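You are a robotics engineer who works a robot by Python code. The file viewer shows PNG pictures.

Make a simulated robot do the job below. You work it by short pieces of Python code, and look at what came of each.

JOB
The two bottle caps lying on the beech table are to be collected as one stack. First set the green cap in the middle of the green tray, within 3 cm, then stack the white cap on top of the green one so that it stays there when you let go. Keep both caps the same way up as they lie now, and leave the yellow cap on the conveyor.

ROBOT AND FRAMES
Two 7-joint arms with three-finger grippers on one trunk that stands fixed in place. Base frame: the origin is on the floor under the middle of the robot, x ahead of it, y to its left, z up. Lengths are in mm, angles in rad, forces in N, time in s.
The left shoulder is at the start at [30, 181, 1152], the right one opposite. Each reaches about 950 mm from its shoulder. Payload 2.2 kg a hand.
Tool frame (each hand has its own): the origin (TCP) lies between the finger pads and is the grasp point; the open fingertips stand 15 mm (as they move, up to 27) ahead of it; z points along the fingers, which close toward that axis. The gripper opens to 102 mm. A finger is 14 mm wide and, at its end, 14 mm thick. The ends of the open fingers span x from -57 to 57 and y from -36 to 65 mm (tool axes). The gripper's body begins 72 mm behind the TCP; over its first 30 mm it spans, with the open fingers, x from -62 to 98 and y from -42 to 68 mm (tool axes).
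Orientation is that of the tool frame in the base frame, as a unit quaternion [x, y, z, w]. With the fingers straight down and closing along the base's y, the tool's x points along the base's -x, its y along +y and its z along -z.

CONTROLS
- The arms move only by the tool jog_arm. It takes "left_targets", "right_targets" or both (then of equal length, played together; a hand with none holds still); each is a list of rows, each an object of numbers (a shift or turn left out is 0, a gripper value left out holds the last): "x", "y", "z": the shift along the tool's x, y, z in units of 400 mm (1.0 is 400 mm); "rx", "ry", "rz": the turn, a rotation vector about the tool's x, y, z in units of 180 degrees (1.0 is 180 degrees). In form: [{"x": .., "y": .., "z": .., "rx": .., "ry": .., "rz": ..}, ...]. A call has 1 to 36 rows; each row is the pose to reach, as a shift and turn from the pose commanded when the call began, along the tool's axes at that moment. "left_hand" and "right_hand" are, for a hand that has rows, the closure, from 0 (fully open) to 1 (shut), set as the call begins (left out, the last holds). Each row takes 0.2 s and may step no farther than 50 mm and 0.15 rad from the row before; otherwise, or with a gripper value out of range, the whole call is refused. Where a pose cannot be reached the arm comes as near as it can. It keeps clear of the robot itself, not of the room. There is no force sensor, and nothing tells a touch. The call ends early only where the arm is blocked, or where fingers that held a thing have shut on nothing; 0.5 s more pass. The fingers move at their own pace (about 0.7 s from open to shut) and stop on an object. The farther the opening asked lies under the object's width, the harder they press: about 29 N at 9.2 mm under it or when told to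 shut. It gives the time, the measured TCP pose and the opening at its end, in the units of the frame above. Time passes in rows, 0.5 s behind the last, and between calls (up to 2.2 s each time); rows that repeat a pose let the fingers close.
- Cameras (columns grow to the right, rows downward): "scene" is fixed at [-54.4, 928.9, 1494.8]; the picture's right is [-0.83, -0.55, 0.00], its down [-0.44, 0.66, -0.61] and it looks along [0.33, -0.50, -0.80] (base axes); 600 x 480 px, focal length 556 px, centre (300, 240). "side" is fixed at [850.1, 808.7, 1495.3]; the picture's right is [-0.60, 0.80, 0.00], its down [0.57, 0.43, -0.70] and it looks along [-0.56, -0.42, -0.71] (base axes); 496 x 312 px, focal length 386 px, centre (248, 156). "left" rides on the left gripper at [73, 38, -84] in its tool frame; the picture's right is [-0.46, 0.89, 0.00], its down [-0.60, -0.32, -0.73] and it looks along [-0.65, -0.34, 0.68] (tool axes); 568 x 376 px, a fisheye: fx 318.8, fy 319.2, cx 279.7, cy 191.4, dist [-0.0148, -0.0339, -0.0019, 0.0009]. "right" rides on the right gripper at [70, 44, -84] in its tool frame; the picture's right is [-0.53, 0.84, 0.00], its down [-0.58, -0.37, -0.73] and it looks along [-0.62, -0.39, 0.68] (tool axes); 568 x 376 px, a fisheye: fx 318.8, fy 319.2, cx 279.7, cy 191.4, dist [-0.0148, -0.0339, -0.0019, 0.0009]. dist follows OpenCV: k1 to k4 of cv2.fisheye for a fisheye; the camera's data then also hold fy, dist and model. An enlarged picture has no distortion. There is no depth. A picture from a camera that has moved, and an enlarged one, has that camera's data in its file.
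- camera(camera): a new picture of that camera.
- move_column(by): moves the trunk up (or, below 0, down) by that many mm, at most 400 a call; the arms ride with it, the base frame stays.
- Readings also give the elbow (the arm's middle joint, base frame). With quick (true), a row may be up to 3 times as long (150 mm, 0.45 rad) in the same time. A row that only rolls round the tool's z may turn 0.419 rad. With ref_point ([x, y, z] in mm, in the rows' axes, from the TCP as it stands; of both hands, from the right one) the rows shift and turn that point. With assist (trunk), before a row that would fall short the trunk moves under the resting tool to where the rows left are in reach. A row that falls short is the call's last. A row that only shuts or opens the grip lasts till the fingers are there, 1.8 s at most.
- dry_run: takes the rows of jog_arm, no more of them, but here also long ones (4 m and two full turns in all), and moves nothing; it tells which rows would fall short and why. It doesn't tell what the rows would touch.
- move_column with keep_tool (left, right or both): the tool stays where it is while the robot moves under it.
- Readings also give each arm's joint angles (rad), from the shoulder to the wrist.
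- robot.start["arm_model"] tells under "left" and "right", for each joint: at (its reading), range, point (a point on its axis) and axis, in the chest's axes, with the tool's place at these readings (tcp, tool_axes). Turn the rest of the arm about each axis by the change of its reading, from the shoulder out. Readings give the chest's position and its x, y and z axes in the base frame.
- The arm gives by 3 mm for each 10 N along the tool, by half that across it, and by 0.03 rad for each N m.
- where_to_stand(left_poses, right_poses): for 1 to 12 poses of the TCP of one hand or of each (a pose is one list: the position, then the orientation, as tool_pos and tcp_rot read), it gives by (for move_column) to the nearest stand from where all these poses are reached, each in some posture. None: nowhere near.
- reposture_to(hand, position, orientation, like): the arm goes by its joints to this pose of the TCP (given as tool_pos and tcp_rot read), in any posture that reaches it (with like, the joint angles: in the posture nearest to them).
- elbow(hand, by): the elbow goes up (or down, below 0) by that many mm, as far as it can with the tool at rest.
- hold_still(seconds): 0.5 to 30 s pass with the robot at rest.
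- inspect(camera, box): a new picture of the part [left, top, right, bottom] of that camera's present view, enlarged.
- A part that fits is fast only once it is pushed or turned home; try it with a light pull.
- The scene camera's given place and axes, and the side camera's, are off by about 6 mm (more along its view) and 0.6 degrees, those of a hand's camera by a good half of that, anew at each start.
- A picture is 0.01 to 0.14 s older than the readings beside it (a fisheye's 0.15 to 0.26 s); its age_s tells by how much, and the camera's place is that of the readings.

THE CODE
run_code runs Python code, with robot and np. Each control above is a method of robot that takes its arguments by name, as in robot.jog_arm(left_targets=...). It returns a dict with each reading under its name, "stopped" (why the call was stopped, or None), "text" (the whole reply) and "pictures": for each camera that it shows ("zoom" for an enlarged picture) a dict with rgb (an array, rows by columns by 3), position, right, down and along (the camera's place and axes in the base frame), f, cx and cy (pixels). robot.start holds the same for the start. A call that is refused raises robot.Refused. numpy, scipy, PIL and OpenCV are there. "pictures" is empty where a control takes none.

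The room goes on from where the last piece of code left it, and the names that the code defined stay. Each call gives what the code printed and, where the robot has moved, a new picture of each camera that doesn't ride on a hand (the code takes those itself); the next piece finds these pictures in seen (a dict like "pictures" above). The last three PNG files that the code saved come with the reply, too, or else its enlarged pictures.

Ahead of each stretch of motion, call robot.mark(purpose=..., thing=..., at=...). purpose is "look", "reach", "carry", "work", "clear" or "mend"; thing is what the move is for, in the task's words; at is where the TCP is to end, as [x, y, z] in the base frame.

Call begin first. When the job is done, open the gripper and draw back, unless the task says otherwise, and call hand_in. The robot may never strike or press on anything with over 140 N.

Request:
begin()

```text
The code runs in /workdir/runs/start0.
time: 0.0
left_tool_pos: [165.8, 588.0, 1038.9]
left_tcp_rot: [0.0, 1.0, 0.0, 0.0]
left_grip_width: 99.8
left_joint angles: [1.196, -0.07, 0.143, 1.962, -0.178, 0.787, -1.091]
left_elbow: [43.1, 340.0, 1487.2]
right_tool_pos: [535.3, 61.5, 1007.3]
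right_tcp_rot: [-0.001, 1.0, -0.001, -0.001]
right_grip_width: 100.0
right_joint angles: [-0.471, 0.695, 0.274, 1.4, -0.379, 0.972, 0.717]
right_elbow: [293.7, -129.0, 1406.2]
trunk travel left (down, up): [-236.0, 304.0]
chest position: [3.4, 2.5, 1151.0]
chest axes: [[1.0, 0.0004, -0.0023], [-0.0004, 1.0, -0.0019], [0.0023, 0.0019, 1.0]]
at 0 s; pictures: scene, side
```

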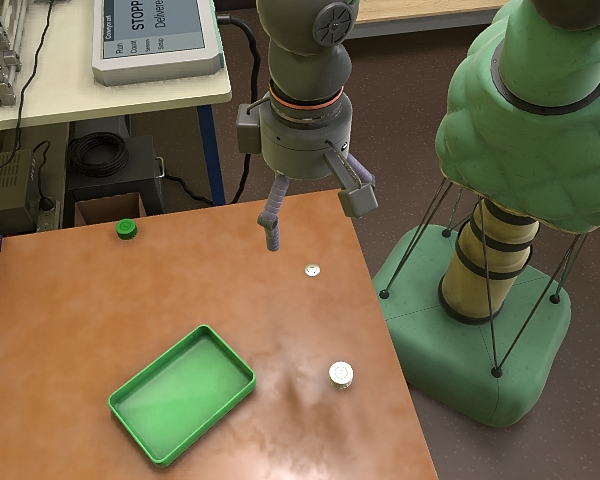

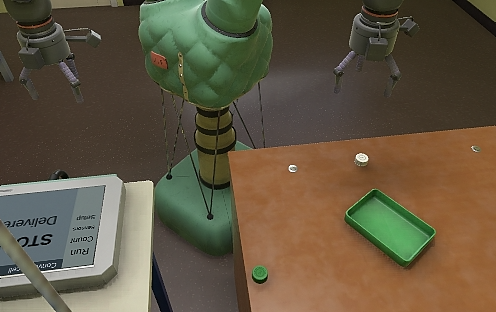

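```python
print(robot.start.keys())
print(robot.start['arm_model'])
for k,p in robot.start['pictures'].items():
    print(k,{a:b for a,b in p.items() if a!='rgb'})
from PIL import Image
def z(cam,box):
    r=robot.inspect(camera=cam,box=box)
    return r['pictures']['zoom']
zs=[z('scene',[301,335,381,415]),z('scene',[272,230,352,310]),z('scene',[86,190,166,270]),z('side',[336,135,386,185]),z('side',[268,143,318,193]),z('side',[235,249,285,299])]
for p in zs: print(p['rgb'].shape,{a:b for a,b in p.items() if a!='rgb'})
ims=[np.array(Image.fromarray(p['rgb']).resize((480,480))) for p in zs]
Image.fromarray(np.vstack([np.hstack(ims[:3]),np.hstack(ims[3:])])).save('a.png')
```

```text
dict_keys(['stopped', 'text', 'time', 'left_tool_pos', 'left_tcp_rot', 'left_grip_width', 'left_joint angles', 'left_elbow', 'right_tool_pos', 'right_tcp_rot', 'right_grip_width', 'right_joint angles', 'right_elbow', 'trunk travel left (down, up)', 'chest position', 'chest axes', 'pictures', 'arm_model'])
{'left': {'at': [1.19642, -0.06999, 0.14242, 1.96175, -0.17715, 0.78645, -1.09135], 'range': [[-2.25147, 2.25147], [-1.46608, 2.05949], [-0.45379, 1.65806], [0.03491, 2.56563], [-2.86234, 2.86234], [-2.00713, 2.00713], [-3.00197, 3.00197]], 'point': [[27.8, 121.9, -155.7], [27.4, 179.0, 1.7], [22.2, 231.3, 181.4], [40.7, 339.0, 338.1], [83.2, 435.2, 286.9], [160.4, 583.3, 121.6], [160.7, 583.5, 51.6]], 'axis': [[-0.0021, 0.3411, 0.94], [-0.9305, 0.3438, -0.1268], [-0.9305, 0.3438, -0.1268], [-0.9305, 0.3438, -0.1268], [-0.3288, -0.6303, 0.7033], [-0.8873, 0.4611, -0.0015], [-0.0033, -0.0031, 1.0]], 'slides': [False, False, False, False, False, False, False], 'tcp': [161.2, 584.0, -106.9], 'tool_axes': [[-1.0, -0.0002, -0.0033], [-0.0002, 1.0, 0.0031], [0.0033, 0.0031, -1.0]]}, 'right': {'at':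 [-0.47124, 0.69412, 0.27402, 1.39906, -0.37874, 0.97145, 0.71681], 'range': [[-2.25147, 2.25147], [-1.46608, 2.05949], [-0.45379, 1.65806], [0.03491, 2.56563], [-2.86234, 2.86234], [-2.00713, 2.00713], [-3.00197, 3.00197]], 'point': [[27.8, -125.7, -156.2], [27.4, -183.5, 1.1], [133.8, -182.0, 155.1], [290.2, -132.9, 253.1], [383.4, -70.2, 220.4], [530.0, 57.7, 88.8], [530.3, 57.9, 18.8]], 'axis': [[0.0021, 0.3447, -0.9387], [-0.4547, 0.8364, 0.3061], [-0.4547, 0.8364, 0.3061], [-0.4547, 0.8364, 0.3061], [0.6242, 0.5444, -0.5603], [-0.6574, 0.7536, -0.0001], [0.0035, 0.0029, -1.0]], 'slides': [False, False, False, False, False, False, False], 'tcp': [530.9, 58.4, -139.7], 'tool_axes': [[-1.0, -0.0005, -0.0035], [-0.0005, 1.0, 0.0029], [0.0035, 0.0029, -1.0]]}}
scene {'position': array([ -54.4,  928.9, 1494.8]), 'right': array([-0.8344, -0.5512,  0.    ]), 'down': array([-0.4388,  0.6642, -0.6052]), 'along': array([ 0.3336, -0.5049, -0.7961]), 'f': 555.7, 'cx': 300.0, 'cy': 240.0, 'age_s': 0.061}
right {'position': array([ 465.7,  105.7, 1090.6]), 'right': array([ 0.5342,  0.8454, -0.    ]), 'down': array([ 0.5763, -0.3642,  0.7316]), 'along': array([ 0.6184, -0.3908, -0.6817]), 'f': 318.8, 'cx': 279.7, 'cy': 191.4, 'fy': 319.2, 'dist': array([-0.0148, -0.0339, -0.0019,  0.0009]), 'model': 'fisheye', 'age_s': 0.234}
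left {'position': array([  92. ,  626.6, 1123.9]), 'right': array([ 0.4632,  0.8862, -0.0016]), 'down': array([ 0.6051, -0.315 ,  0.7311]), 'along': array([ 0.6474, -0.3397, -0.6822]), 'f': 318.8, 'cx': 279.7, 'cy': 191.4, 'fy': 319.2, 'dist': array([-0.0148, -0.0339, -0.0019,  0.0009]), 'model': 'fisheye', 'age_s': 0.161}
side {'position': array([ 850.1,  808.7, 1495.3]), 'right': array([-0.6017,  0.7987,  0.    ]), 'down': array([ 0.569 ,  0.4287, -0.7017]), 'along': array([-0.5605, -0.4223, -0.7124]), 'f': 386.3, 'cx': 248.0, 'cy': 156.0, 'age_s': 0.082}
(480, 600, 3) {'position': array([ -54.4,  928.9, 1494.8]), 'right': array([-0.8344, -0.5512,  0.    ]), 'down': array([-0.4388,  0.6642, -0.6052]), 'along': array([ 0.3336, -0.5049, -0.7961]), 'f': 3334.0, 'cx': 54.0, 'cy': -570.0, 'age_s': 0.061}
(480, 600, 3) {'position': array([ -54.4,  928.9, 1494.8]), 'right': array([-0.8344, -0.5512,  0.    ]), 'down': array([-0.4388,  0.6642, -0.6052]), 'along': array([ 0.3336, -0.5049, -0.7961]), 'f': 3334.0, 'cx': 228.0, 'cy': 60.0, 'age_s': 0.061}
(480, 600, 3) {'position': array([ -54.4,  928.9, 1494.8]), 'right': array([-0.8344, -0.5512,  0.    ]), 'down': array([-0.4388,  0.6642, -0.6052]), 'along': array([ 0.3336, -0.5049, -0.7961]), 'f': 3334.0, 'cx': 1344.0, 'cy': 300.0, 'age_s': 0.061}
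(312, 496, 3) {'position': array([ 850.1,  808.7, 1495.3]), 'right': array([-0.6017,  0.7987,  0.    ]), 'down': array([ 0.569 ,  0.4287, -0.7017]), 'along': array([-0.5605, -0.4223, -0.7124]), 'f': 2410.8, 'cx': -457.1, 'cy': 131.0, 'age_s': 0.082}
(312, 496, 3) {'position': array([ 850.1,  808.7, 1495.3]), 'right': array([-0.6017,  0.7987,  0.    ]), 'down': array([ 0.569 ,  0.4287, -0.7017]), 'along': array([-0.5605, -0.4223, -0.7124]), 'f': 2410.8, 'cx': -32.8, 'cy': 81.1, 'age_s': 0.082}
(312, 496, 3) {'position': array([ 850.1,  808.7, 1495.3]), 'right': array([-0.6017,  0.7987,  0.    ]), 'down': array([ 0.569 ,  0.4287, -0.7017]), 'along': array([-0.5605, -0.4223, -0.7124]), 'f': 2410.8, 'cx': 173.1, 'cy': -580.3, 'age_s': 0.082}
at 0 s; pictures: a.png
```

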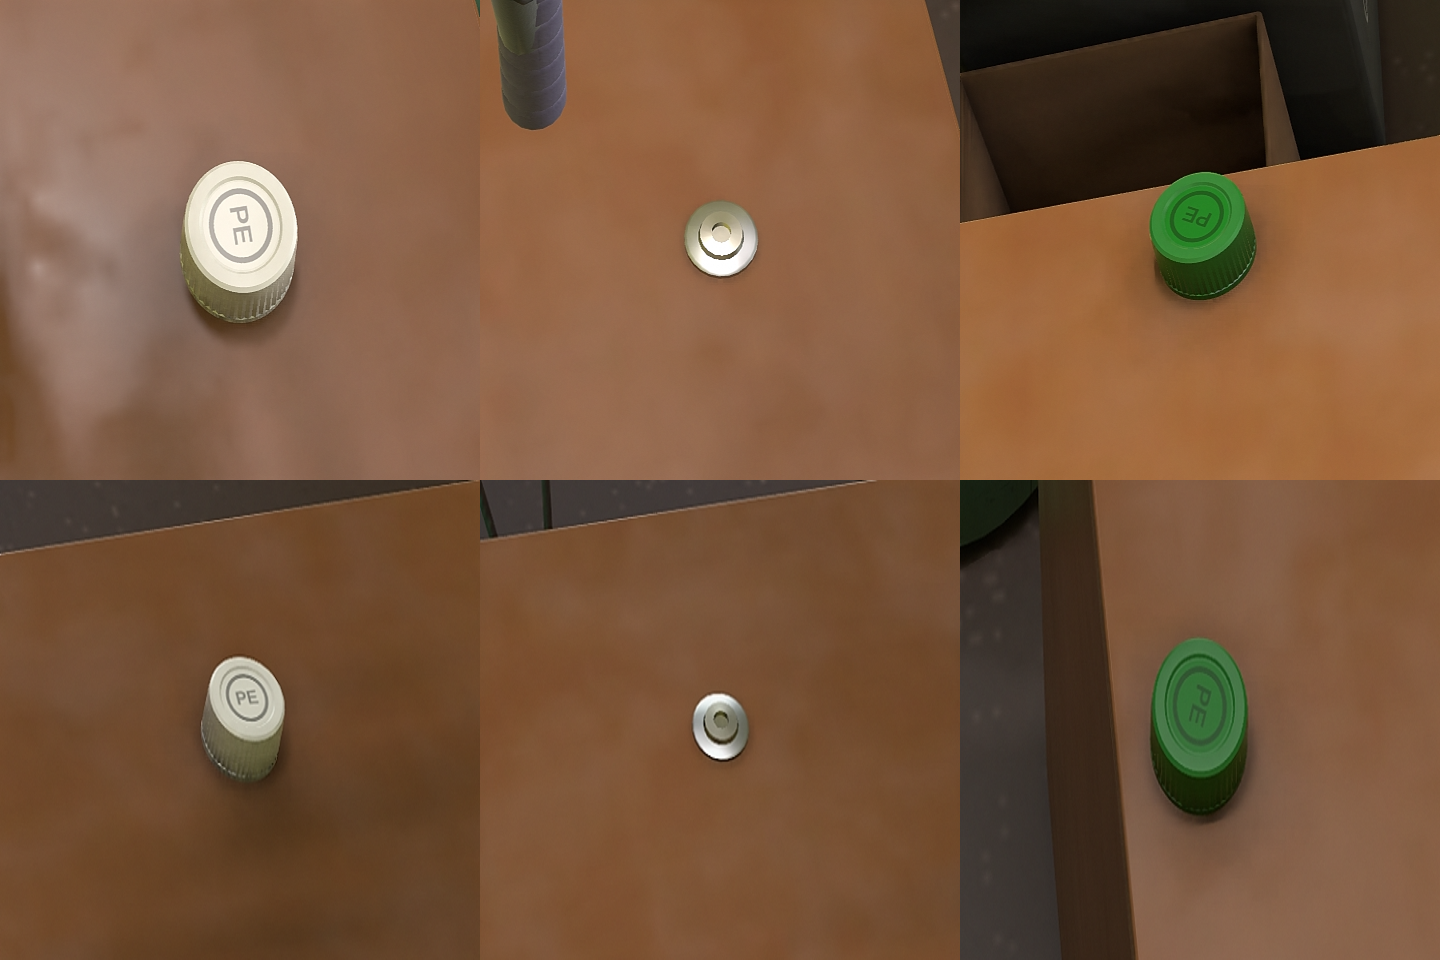

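```python
import cv2
P=robot.start['pictures']
Image.fromarray(np.vstack([P['left']['rgb'],P['right']['rgb']])).resize((1136,1504)).save('a.png')
Image.fromarray(np.hstack([zs[0]['rgb'],zs[2]['rgb']])).save('b.png')
Image.fromarray(np.hstack([zs[3]['rgb'],zs[5]['rgb']])).save('c.png')
def ray(p,u,v):
    x=(u-p['cx'])/p['f'];y=(v-p['cy'])/p.get('fy',p['f'])
    if p.get('model')=='fisheye':
        K=np.array([[p['f'],0,p['cx']],[0,p['fy'],p['cy']],[0,0,1.]])
        x,y=cv2.fisheye.undistortPoints(np.array([[[u,v]]],float),K,np.array(p['dist'],float))[0,0]
    d=np.array(p['right'])*x+np.array(p['down'])*y+np.array(p['along'])
    return np.array(p['position'],float),d/np.linalg.norm(d)
def tri(*rs):
    A=np.zeros((3,3));b=np.zeros(3)
    for o,d in rs:
        M=np.eye(3)-np.outer(d,d);A+=M;b+=M@o
    X=np.linalg.solve(A,b)
    return X,[float(np.linalg.norm(np.cross(X-o,d))) for o,d in rs]
def onz(p,u,v,z):
    o,d=ray(p,u,v);return o+d*(z-o[2])/d[2]
def proj(p,X):
    X=np.atleast_2d(X)-np.array(p['position'])
    c=np.stack([X@np.array(p[k]) for k in('right','down','along')],1)
    if p.get('model')=='fisheye':
        K=np.array([[p['f'],0,p['cx']],[0,p['fy'],p['cy']],[0,0,1.]])
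        return cv2.fisheye.projectPoints(c[:,None,:].astype(float),np.zeros(3),np.zeros(3),K,np.array(p['dist'],float))[0][:,0]
    return np.stack([p['cx']+p['f']*c[:,0]/c[:,2],p['cy']+p.get('fy',p['f'])*c[:,1]/c[:,2]],1)
S,D=P['scene'],P['side']
print('white',tri(ray(S,341,373),ray(D,361.5,157.5)))
print('green',tri(ray(S,126,226),ray(D,260,272)))
print('metal',tri(ray(S,312,269),ray(D,293,168)))
for a,b in [((205,324),(346,213)),((257,376),(375,188)),((161,466),(436,231)),((108,402),(406,265))]:
    print(tri(ray(S,*a),ray(D,*b)))
```

```text
white (array([ 78.80487073, 616.5698462 , 743.36041014]), [3.3455124914576317, 3.345512491457565])
green (array([522.03010542, 594.64534881, 752.32693564]), [2.185584823582893, 2.1855848235827566])
metal (array([214.99133007, 482.97655027, 733.29259458]), [2.028580640041775, 2.0285806400417554])
(array([284.53877237, 670.09237819, 760.93028415]), [2.163955323286549, 2.163955323286436])
(array([171.93770399, 692.74531749, 759.48967834]), [2.6583824179939843, 2.6583824179941615])
(array([203.24400732, 856.05231693, 755.5530764 ]), [4.1350499226338995, 4.135049922634079])
(array([322.8331528 , 832.95926213, 751.44663954]), [3.595924047078757, 3.5959240470786282])
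at 0 s; pictures: a.png, b.png, c.png
```

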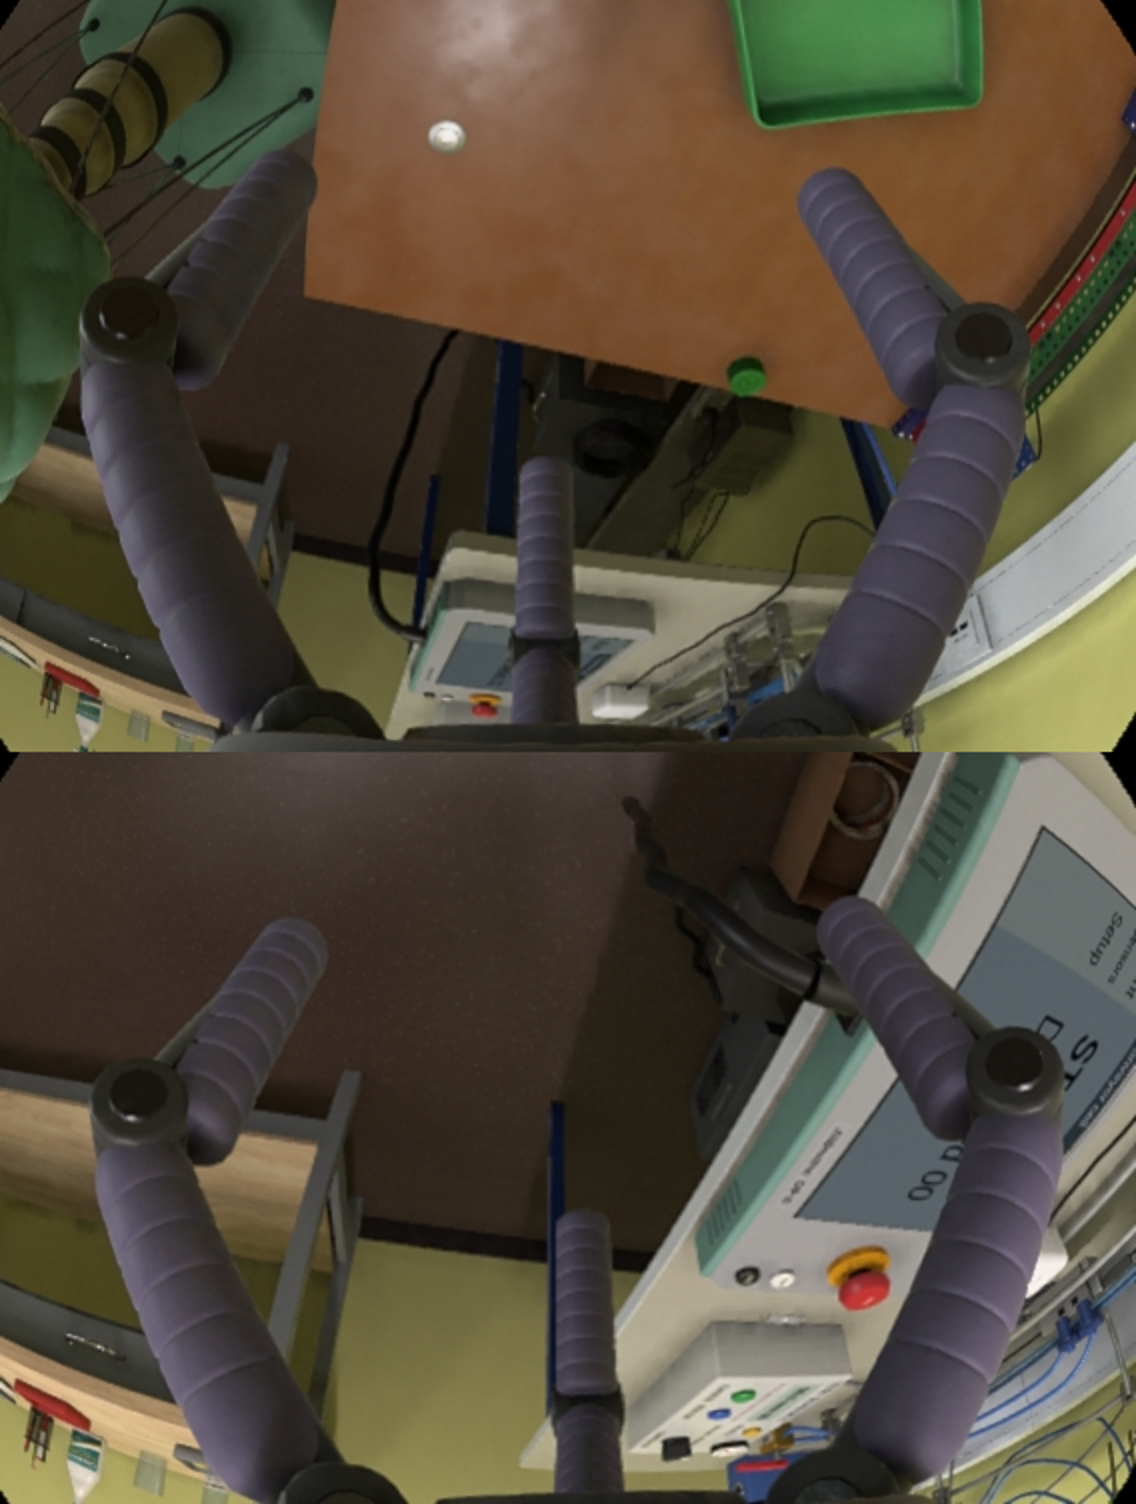

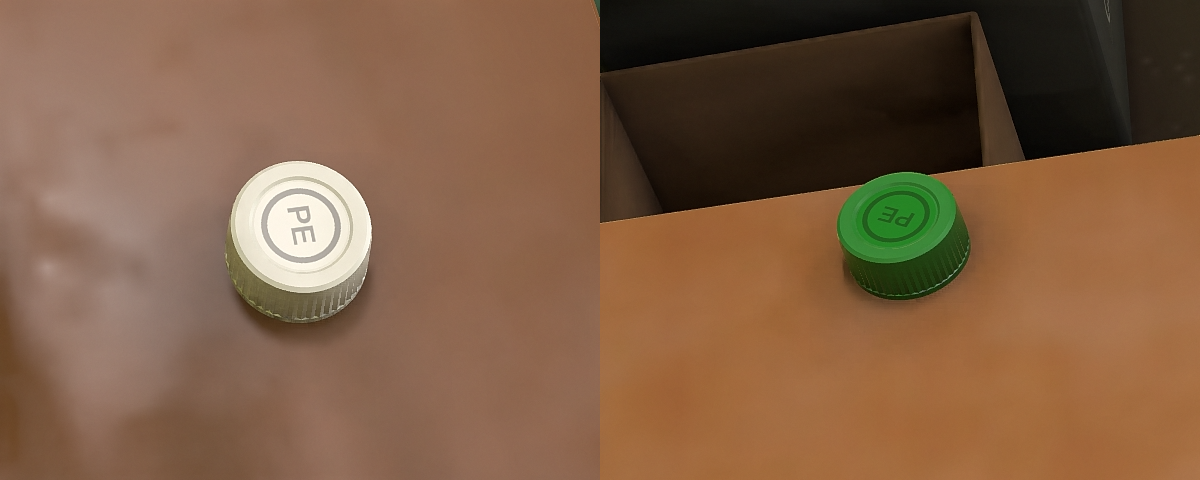

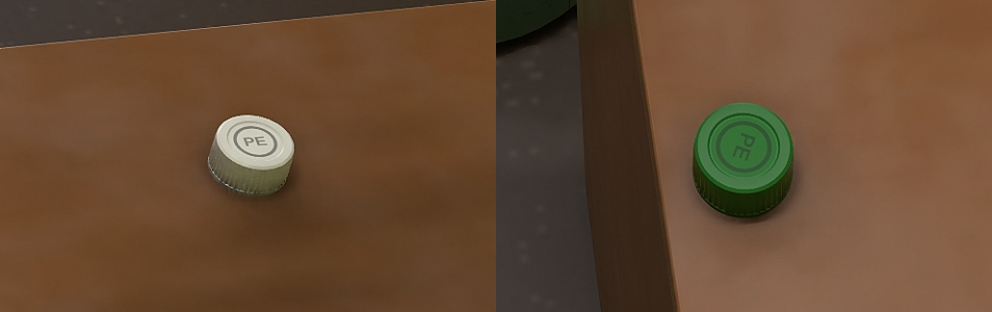

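```python
Z={}
Z['Lg']=z('left',[343,168,403,208])
Z['Lm']=z('left',[193,48,253,88])
Z['Lc']=z('left',[123,128,183,168])
Z['Lt']=z('left',[350,0,500,100])
Z['St']=z('scene',[90,315,290,475])
Z['Dt']=z('side',[320,180,460,270])
for k,p in Z.items(): print(k,p['rgb'].shape,{a:b for a,b in p.items() if a!='rgb'})
Image.fromarray(np.vstack([np.hstack([Z['Lg']['rgb'],Z['Lm']['rgb']]),np.hstack([Z['Lc']['rgb'],Z['Lt']['rgb']])])).save('a.png')
Image.fromarray(Z['St']['rgb']).resize((1200,960),Image.BICUBIC).save('b.png')
Image.fromarray(Z['Dt']['rgb']).resize((992,624),Image.BICUBIC).save('c.png')
```

```text
Lg (568, 568, 3) {'position': array([  92. ,  626.6, 1123.9]), 'right': array([ 0.4632,  0.8862, -0.0016]), 'down': array([ 0.6051, -0.315 ,  0.7311]), 'along': array([ 0.6474, -0.3397, -0.6822]), 'f': 2118.9, 'cx': -363.3, 'cy': 307.9, 'age_s': 0.161}
Lm (568, 568, 3) {'position': array([  92. ,  626.6, 1123.9]), 'right': array([ 0.4632,  0.8862, -0.0016]), 'down': array([ 0.6051, -0.315 ,  0.7311]), 'along': array([ 0.6474, -0.3397, -0.6822]), 'f': 2118.9, 'cx': 696.5, 'cy': 1170.8, 'age_s': 0.161}
Lc (568, 568, 3) {'position': array([  92. ,  626.6, 1123.9]), 'right': array([ 0.4632,  0.8862, -0.0016]), 'down': array([ 0.6051, -0.315 ,  0.7311]), 'along': array([ 0.6474, -0.3397, -0.6822]), 'f': 2118.9, 'cx': 1197.3, 'cy': 599.0, 'age_s': 0.161}
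Lt (568, 568, 3) {'position': array([  92. ,  626.6, 1123.9]), 'right': array([ 0.4632,  0.8862, -0.0016]), 'down': array([ 0.6051, -0.315 ,  0.7311]), 'along': array([ 0.6474, -0.3397, -0.6822]), 'f': 678.4, 'cx': -157.2, 'cy': 700.3, 'age_s': 0.161}
St (480, 600, 3) {'position': array([ -54.4,  928.9, 1494.8]), 'right': array([-0.8344, -0.5512,  0.    ]), 'down': array([-0.4388,  0.6642, -0.6052]), 'along': array([ 0.3336, -0.5049, -0.7961]), 'f': 1667.0, 'cx': 630.0, 'cy': -225.0, 'age_s': 0.061}
Dt (312, 496, 3) {'position': array([ 850.1,  808.7, 1495.3]), 'right': array([-0.6017,  0.7987,  0.    ]), 'down': array([ 0.569 ,  0.4287, -0.7017]), 'along': array([-0.5605, -0.4223, -0.7124]), 'f': 1339.3, 'cx': -244.3, 'cy': -83.2, 'age_s': 0.082}
at 0 s; pictures: a.png, b.png, c.png
```

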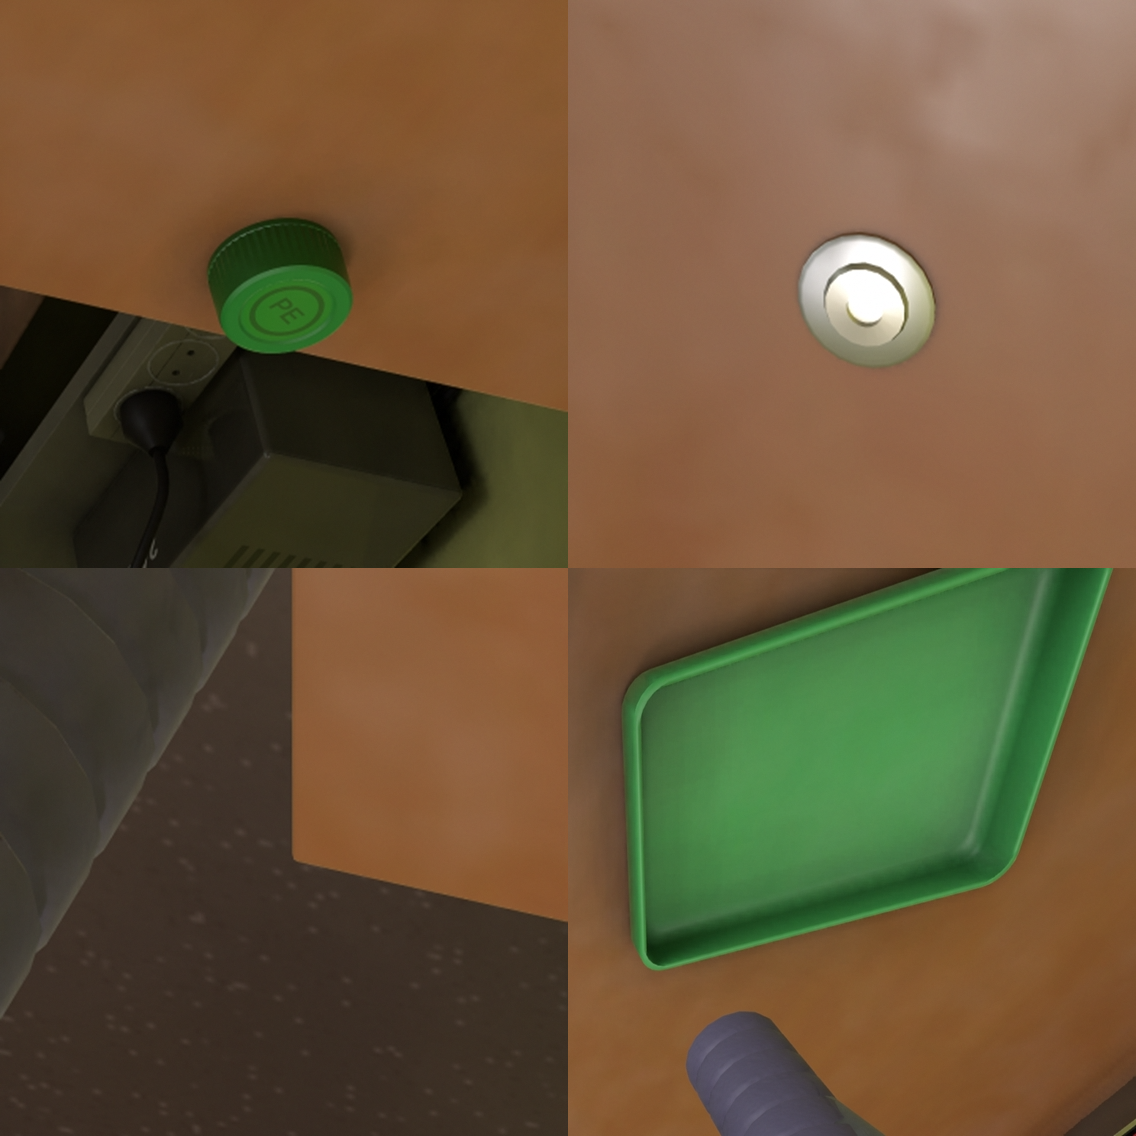

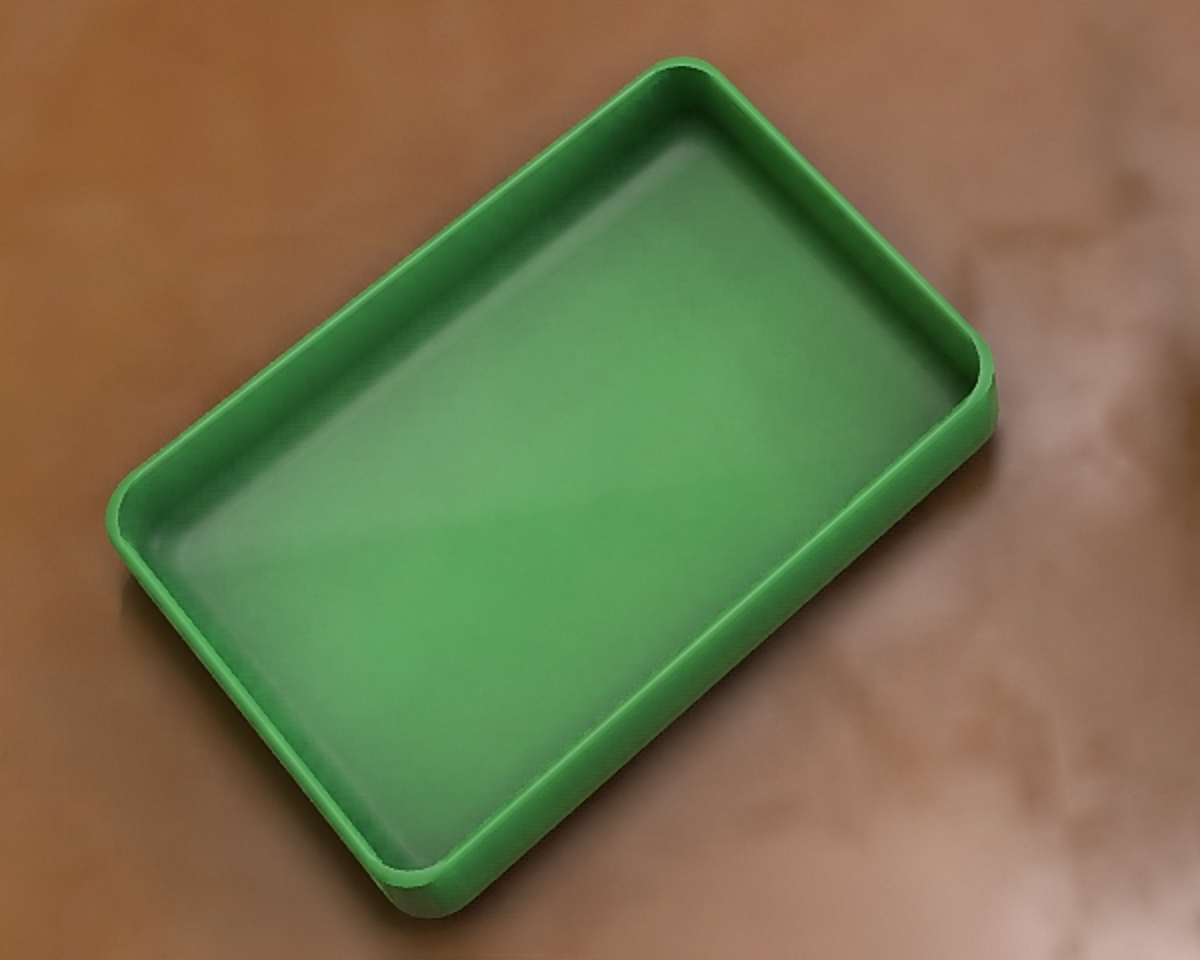

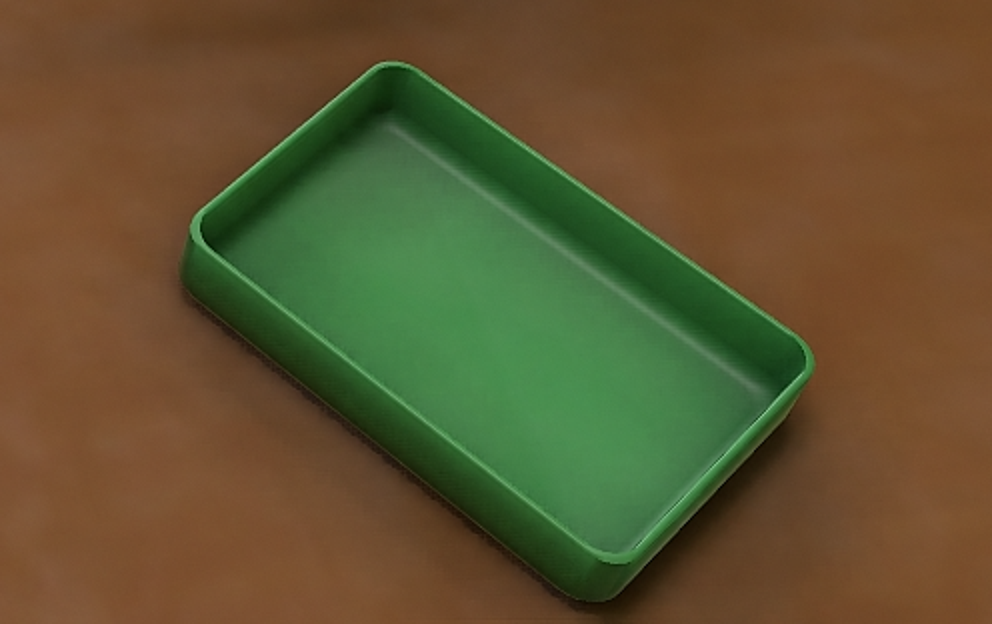

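```python
Z['Sf']=z('scene',[225,120,395,260])
Z['Df']=z('side',[315,20,440,105])
Z['Dr']=z('side',[0,25,125,110])
Z['Dc']=z('side',[195,130,275,180])
Z['Dm2']=z('side',[416,120,496,170])
Image.fromarray(Z['Sf']['rgb']).resize((1200,960),Image.BICUBIC).save('a.png')
Image.fromarray(np.vstack([Z['Df']['rgb'],Z['Dr']['rgb']])).resize((992,1248),Image.BICUBIC).save('b.png')
Image.fromarray(np.vstack([Z['Dc']['rgb'],Z['Dm2']['rgb']])).resize((992,1248),Image.BICUBIC).save('c.png')
print('green',tri(ray(zs[2],297,216),ray(zs[5],247,147),ray(Z['Lg'],287,311)))
print('green SD',tri(ray(zs[2],297,216),ray(zs[5],247,147)))
print('white',tri(ray(zs[0],301,225.5),ray(zs[3],255.5,141.5)))
print('metal',tri(ray(zs[1],301.5,233),ray(zs[4],249,156),ray(Z['Lm'],297,307)))
print(robot.where_to_stand(left_poses=[[522,594,750,0,1,0,0],[245,763,750,0,1,0,0],[79,616,750,0,1,0,0]]))
```

```text
green (array([523.33479486, 592.8621645 , 751.24083769]), [3.906321493602322, 1.0932286506683528, 3.531799144290888])
green SD (array([523.0483606 , 594.97253535, 751.95327125]), [2.173354342905942, 2.1733543429061406])
white (array([ 78.80125271, 617.48684614, 744.3391825 ]), [2.2422443695071226, 2.242244369507143])
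metal (array([215.26247449, 480.8810876 , 734.23600737]), [3.866318914886158, 0.9613194986008965, 4.492135722055535])
{'stopped': None, 'text': 'by: -100.0', 'by': -100.0, 'pictures': {}}
at 0 s; pictures: scene, side, a.png, b.png, c.png
```

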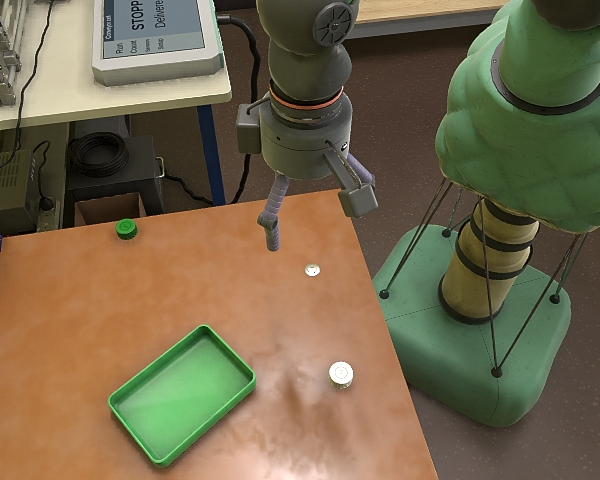

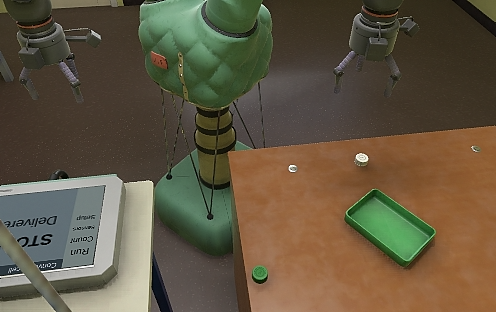

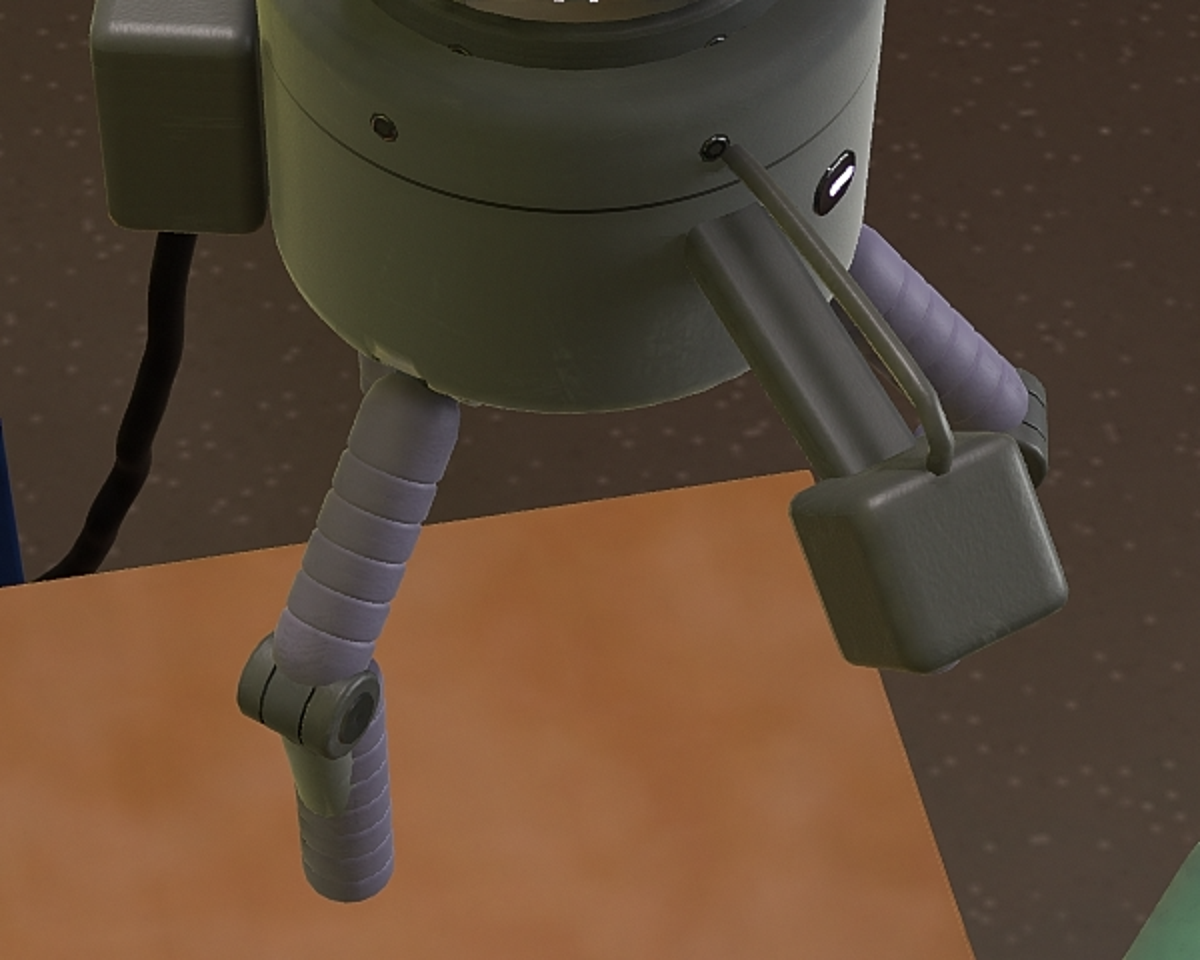

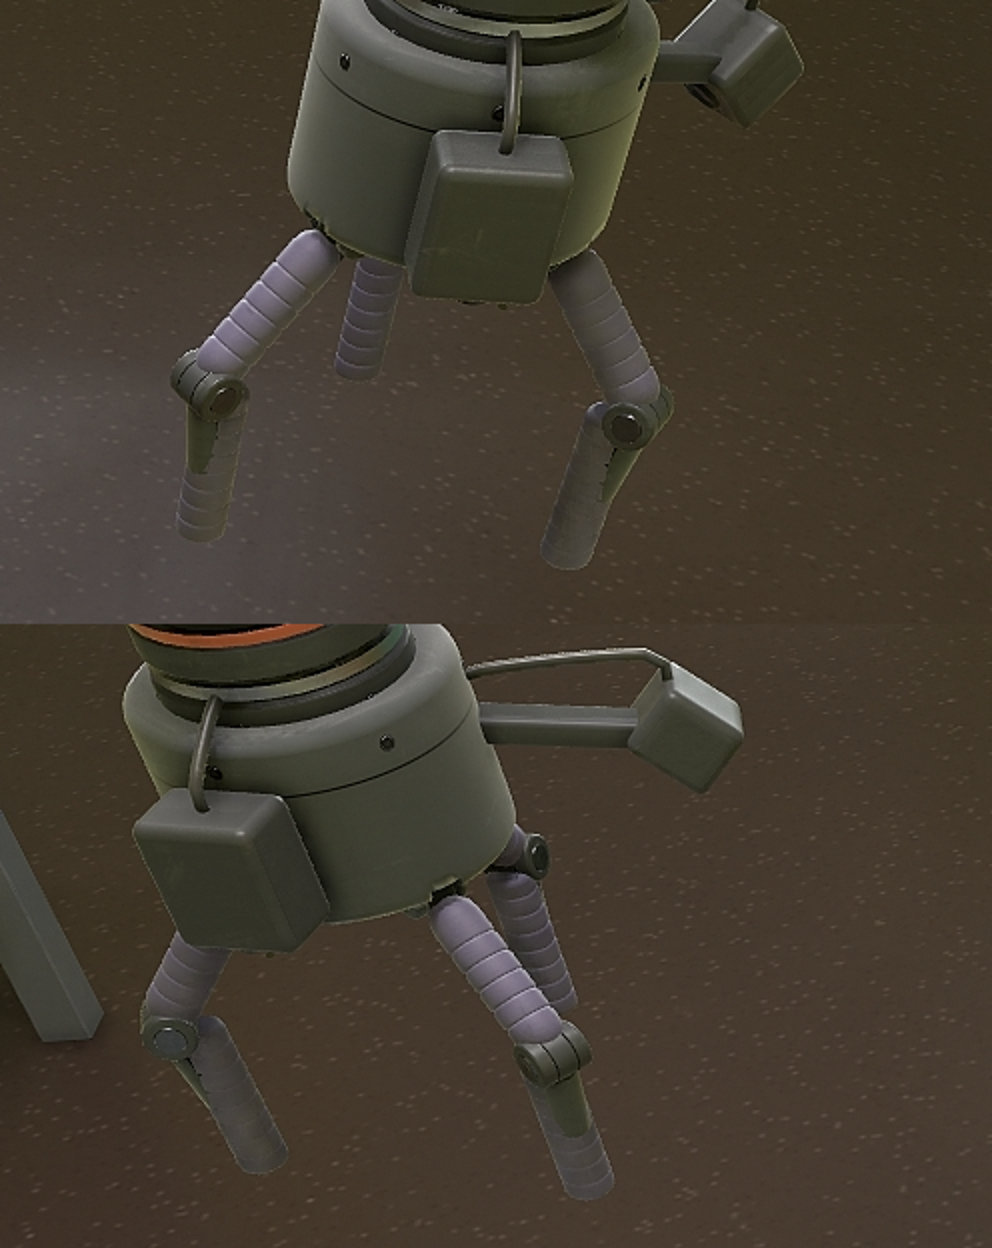

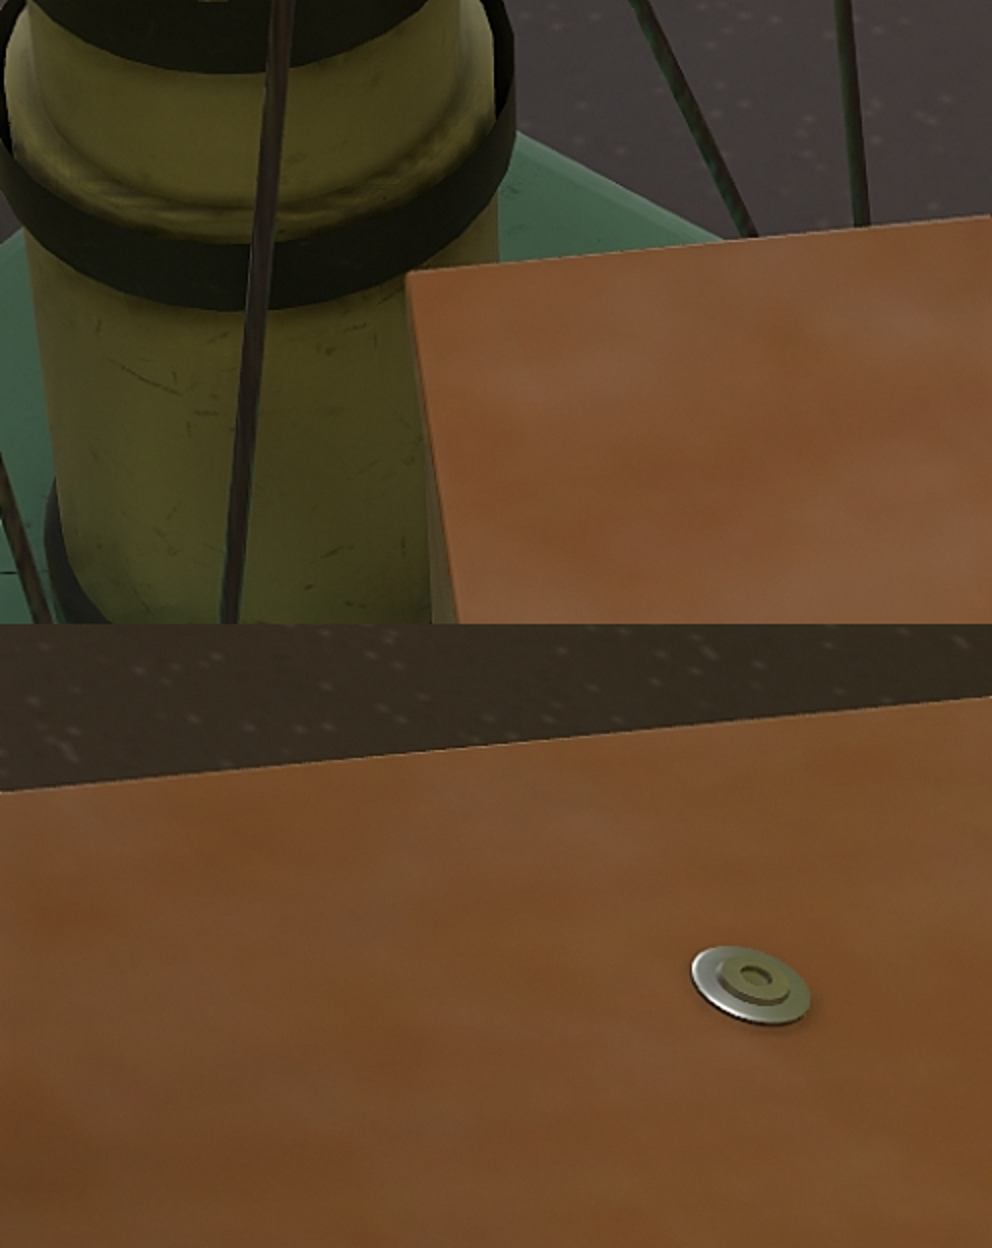

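```python
from scipy.spatial.transform import Rotation as Rot
from scipy.optimize import least_squares
st=robot.start
def pose(r,h='left'): return np.array(r[h+'_tool_pos'],float),Rot.from_quat(r[h+'_tcp_rot']).as_matrix()
TL0=pose(st);TR0=pose(st,'right')
def camR(p): return np.stack([p['right'],p['down'],p['along']],1).astype(float)
def corr(p,c):
    R=camR(p);R2=R@Rot.from_rotvec(c[3:]).as_matrix()
    q=dict(p);q['position']=np.array(p['position'])+R@c[:3];q['right'],q['down'],q['along']=R2.T
    return q
obs=[('S',zs[2],'g',297,216),('D',zs[5],'g',247,147),('L',Z['Lg'],'g',287,311),
('S',zs[0],'w',301,225.5),('D',zs[3],'w',255.5,141.5),
('S',zs[1],'m',301.5,233),('D',zs[4],'m',249,156),('L',Z['Lm'],'m',297,307),
('S',Z['Sf'],'c',808/2,470/2),('D',Z['Dc'],'c',408/2,271/2),('L',Z['Lc'],'c',293,861-568)]
fr=57.3
FT={'a':np.array([0,fr,15]),'b':np.array([-fr*.866,-fr/2,15]),'c':np.array([fr*.866,-fr/2,15])}
W=lambda T,x:T[0]+T[1]@x
fobs=[('S',Z['Sf'],W(TL0,FT['a']),348/2,868/2),('D',Z['Df'],W(TL0,FT['a']),565/2,557/2),('D',Z['Df'],W(TL0,FT['b']),100,530/2),('D',Z['Df'],W(TL0,FT['c']),357/2,370/2),
('D',Z['Dr'],W(TR0,FT['b']),132,(1162-624)/2),('D',Z['Dr'],W(TR0,FT['a']),589/2,(1187-624)/2)]
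for c,p,X,u,v in fobs: print(c,proj(p,X),u,v)
print([proj(P['left'],W(TL0,FT[k]))*2 for k in 'abc'])
names=['g','w','m','c']
def res_mm(p,X,u,v):
    dist=(X-p['position'])@p['along']
    return (proj(p,X)[0]-[u,v])*dist/p['f']
def fun(x):
    C={k:x[6*i:6*i+6] for i,k in enumerate('SDL')}
    X={k:x[18+3*i:21+3*i] for i,k in enumerate(names)}
    r=[]
    for k in 'SDL':
        s=1 if k!='L' else .55
        r+=list(C[k][:3]/(np.array([3.5,3.5,6])*s))+list(C[k][3:]/(0.007*s))
    for c,p,n,u,v in obs: r+=list(res_mm(corr(p,C[c]),X[n],u,v)/0.4)
    for c,p,Y,u,v in fobs: r+=list(res_mm(corr(p,C[c]),Y,u,v)/1.)
    r.append((X['g'][2]-X['w'][2])/1.5)
    return np.array(r)
x0=np.r_[np.zeros(18),523,593,751,79,617,744,215,481,734,280,350,730]
s=least_squares(fun,x0,x_scale=np.r_[[1,1,1,.002,.002,.002]*3,np.ones(12)])
np.set_printoptions(precision=3,suppress=True,linewidth=150)
print(s.x[:18].reshape(3,6));print(s.x[18:].reshape(-1,3));print(s.fun)
print(np.sqrt(np.diag(np.linalg.inv(s.jac.T@s.jac)))[18:])
C={k:s.x[6*i:6*i+6] for i,k in enumerate('SDL')}
XX={k:s.x[18+3*i:21+3*i] for i,k in enumerate(names)}
cs=[]
for a,b in [((685,63),(196,228)),((986,371),(393,64)),((410,878),(811,362)),((112,516),(616,558))]:
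    t=tri(ray(corr(Z['St'],C['S']),a[0]/2,a[1]/2),ray(corr(Z['Dt'],C['D']),b[0]/2,b[1]/2));print(t);cs.append(t[0])
print(np.mean(cs,0))
```

```text
S [[177.40808764 411.39291463]] 174.0 434.0
D [[278.57372542 267.81753632]] 282.5 278.5
D [[ 97.88695672 254.95503662]] 100 265.0
D [[176.00268419 176.95617744]] 178.5 185.0
D [[128.56657764 259.12360031]] 132 269.0
D [[289.81667998 271.52456962]] 294.5 281.5
[array([[827.62225893, 201.65070513]]), array([[550.99413551, 467.24822225]]), array([[299.25852053, 181.41323908]])]
[[-1.959 -3.534 10.383  0.006  0.005 -0.006]
 [-1.407 -1.584 -0.524  0.005 -0.     0.   ]
 [-0.085  0.318  1.589 -0.001  0.     0.001]]
[[520.595 589.031 755.785]
 [ 81.246 612.724 754.716]
 [215.376 479.137 742.591]
 [269.971 298.933 740.055]]
[-0.56  -1.01   1.73   0.814  0.728 -0.826 -0.402 -0.453 -0.087  0.66  -0.067  0.029 -0.044  0.165  0.482 -0.3    0.126  0.388  0.189  0.221  0.023
  0.229 -0.1    0.175 -0.02  -0.226  0.214 -0.073 -0.152 -0.075  0.036  0.028 -0.139 -0.089  0.11   0.046 -0.115 -0.167  0.23  -0.051 -0.479 -0.205
 -0.782 -0.617  0.321 -0.24  -0.103  0.925  0.477 -0.078 -0.422 -0.16   0.713]
[1.023 0.914 1.737 1.373 0.95  1.635 1.208 0.922 1.713 1.275 1.298 1.959]
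(array([283.084, 666.278, 768.223]), [0.4944749895950587, 0.4944749895949647])
(array([175.346, 689.114, 766.807]), [0.6189395932531868, 0.6189395932531497])
(array([209.318, 847.165, 764.966]), [0.4655210336930857, 0.4655210336928616])
(array([316.852, 824.373, 766.643]), [1.010193547732309, 1.0101935477322215])
[246.15  756.732 766.66 ]
at 0 s; pictures: none, as the robot has not moved
```

```python
RD=Rot.from_quat([0,1,0,0]).as_matrix()
def Ryaw(a): return Rot.from_euler('z',a,degrees=True).as_matrix()@RD
def row(T0,p,R):
    d=T0[1].T@(np.array(p,float)-T0[0])/400
    rv=Rot.from_matrix(T0[1].T@R).as_rotvec()/np.pi
    return dict(x=float(d[0]),y=float(d[1]),z=float(d[2]),rx=float(rv[0]),ry=float(rv[1]),rz=float(rv[2]))
cmd=(TL0[0].copy(),TL0[1].copy())
for yaw in (0,-30,30):
    pts=[[521,590,830],[521,590,760],[521,590,830],[246,758,830],[246,758,762],[246,758,830],[80,614,830],[80,614,760],[80,614,830],[246,758,830],[246,758,780]]
    r=robot.dry_run(left_targets=[row(cmd,p,Ryaw(yaw)) for p in pts]);print(yaw,r['text'])
for p in ([521,590,760],[246,758,762],[80,614,760]):
    print(robot.where_to_stand(left_poses=[p+[0,1,0,0]])['text'])
print('panel',tri(ray(S,222,52),ray(D,112,275)),tri(ray(S,231,93),ray(D,150,312)))
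print(onz(D,116,175,800),onz(D,153,181,760))
```

```text
0 every row is in reach
-30 every row is in reach
30 every row is in reach
by: -100.0
by: -100.0
by: 0.0
panel (array([671.851, 246.734, 756.209]), [96.34114531505786, 96.34114531505797]) (array([645.773, 314.351, 691.732]), [128.78449374662839, 128.7844937466284])
[545.779 181.151 800.   ] [485.556 235.281 760.   ]
at 0 s; pictures: scene, side
```

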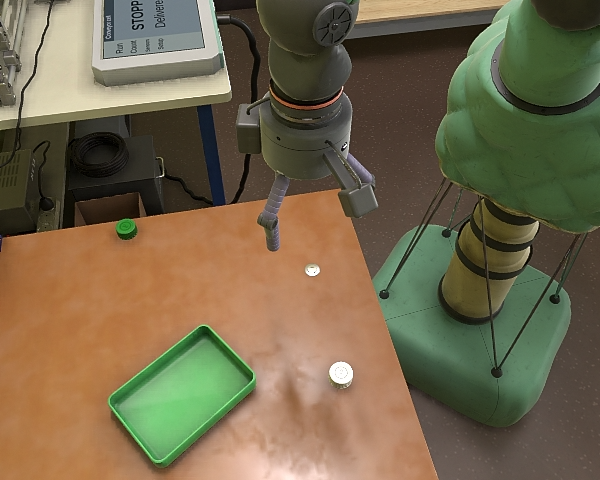

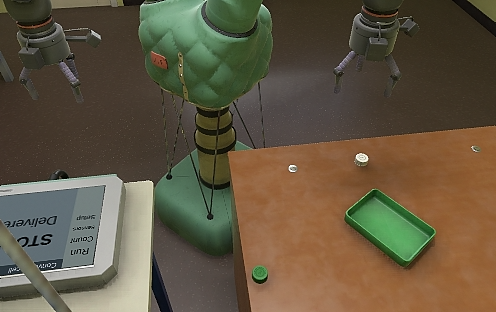

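```python
def circ(c,r,n=90,R=np.eye(3)):
    a=np.linspace(0,2*np.pi,n,endpoint=False)
    return np.array(c)+(R@np.stack([r*np.cos(a),r*np.sin(a),0*a])).T
def over(p,curves,box=None,k=4):
    im=p['rgb']
    if box is None: box=[0,0,im.shape[1],im.shape[0]]
    im=cv2.resize(np.ascontiguousarray(im[box[1]:box[3],box[0]:box[2]]),None,fx=k,fy=k,interpolation=cv2.INTER_CUBIC)
    for X in curves:
        for u in (proj(p,X)-box[:2])*k:
            if np.all(np.abs(u)<1e5): cv2.circle(im,(int(u[0]),int(u[1])),1,(255,0,255),-1)
    return im
out=[]
for p,c,n,uv in [(zs[2],'S','g',(297,216)),(zs[5],'D','g',(247,147)),(Z['Lg'],'L','g',(287,311)),(zs[0],'S','w',(301,225.5)),(zs[3],'D','w',(255.5,141.5))]:
    q=corr(p,C[c]);X=onz(q,*uv,XX[n][2])
    m=proj(q,X-[0,0,9])[0].astype(int)
    out.append(over(q,[circ(X,10,40),circ(X,17,40),circ(X-[0,0,18],18,40)],[m[0]-95,m[1]-95,m[0]+95,m[1]+95],3))
out.append(out[0]*0)
Image.fromarray(np.vstack([np.hstack(out[:3]),np.hstack(out[3:])])).save('a.png')
for pts in ([[521,590,830],[521,590,730]],[[535,600,830],[535,600,745]],[[246,758,830],[246,758,730]]):
    print(robot.dry_run(left_targets=[row(cmd,p,Ryaw(0)) for p in pts])['text'])
```

```text
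every row is in reach
every row is in reach
every row is in reach
at 0 s; pictures: scene, side, a.png
```

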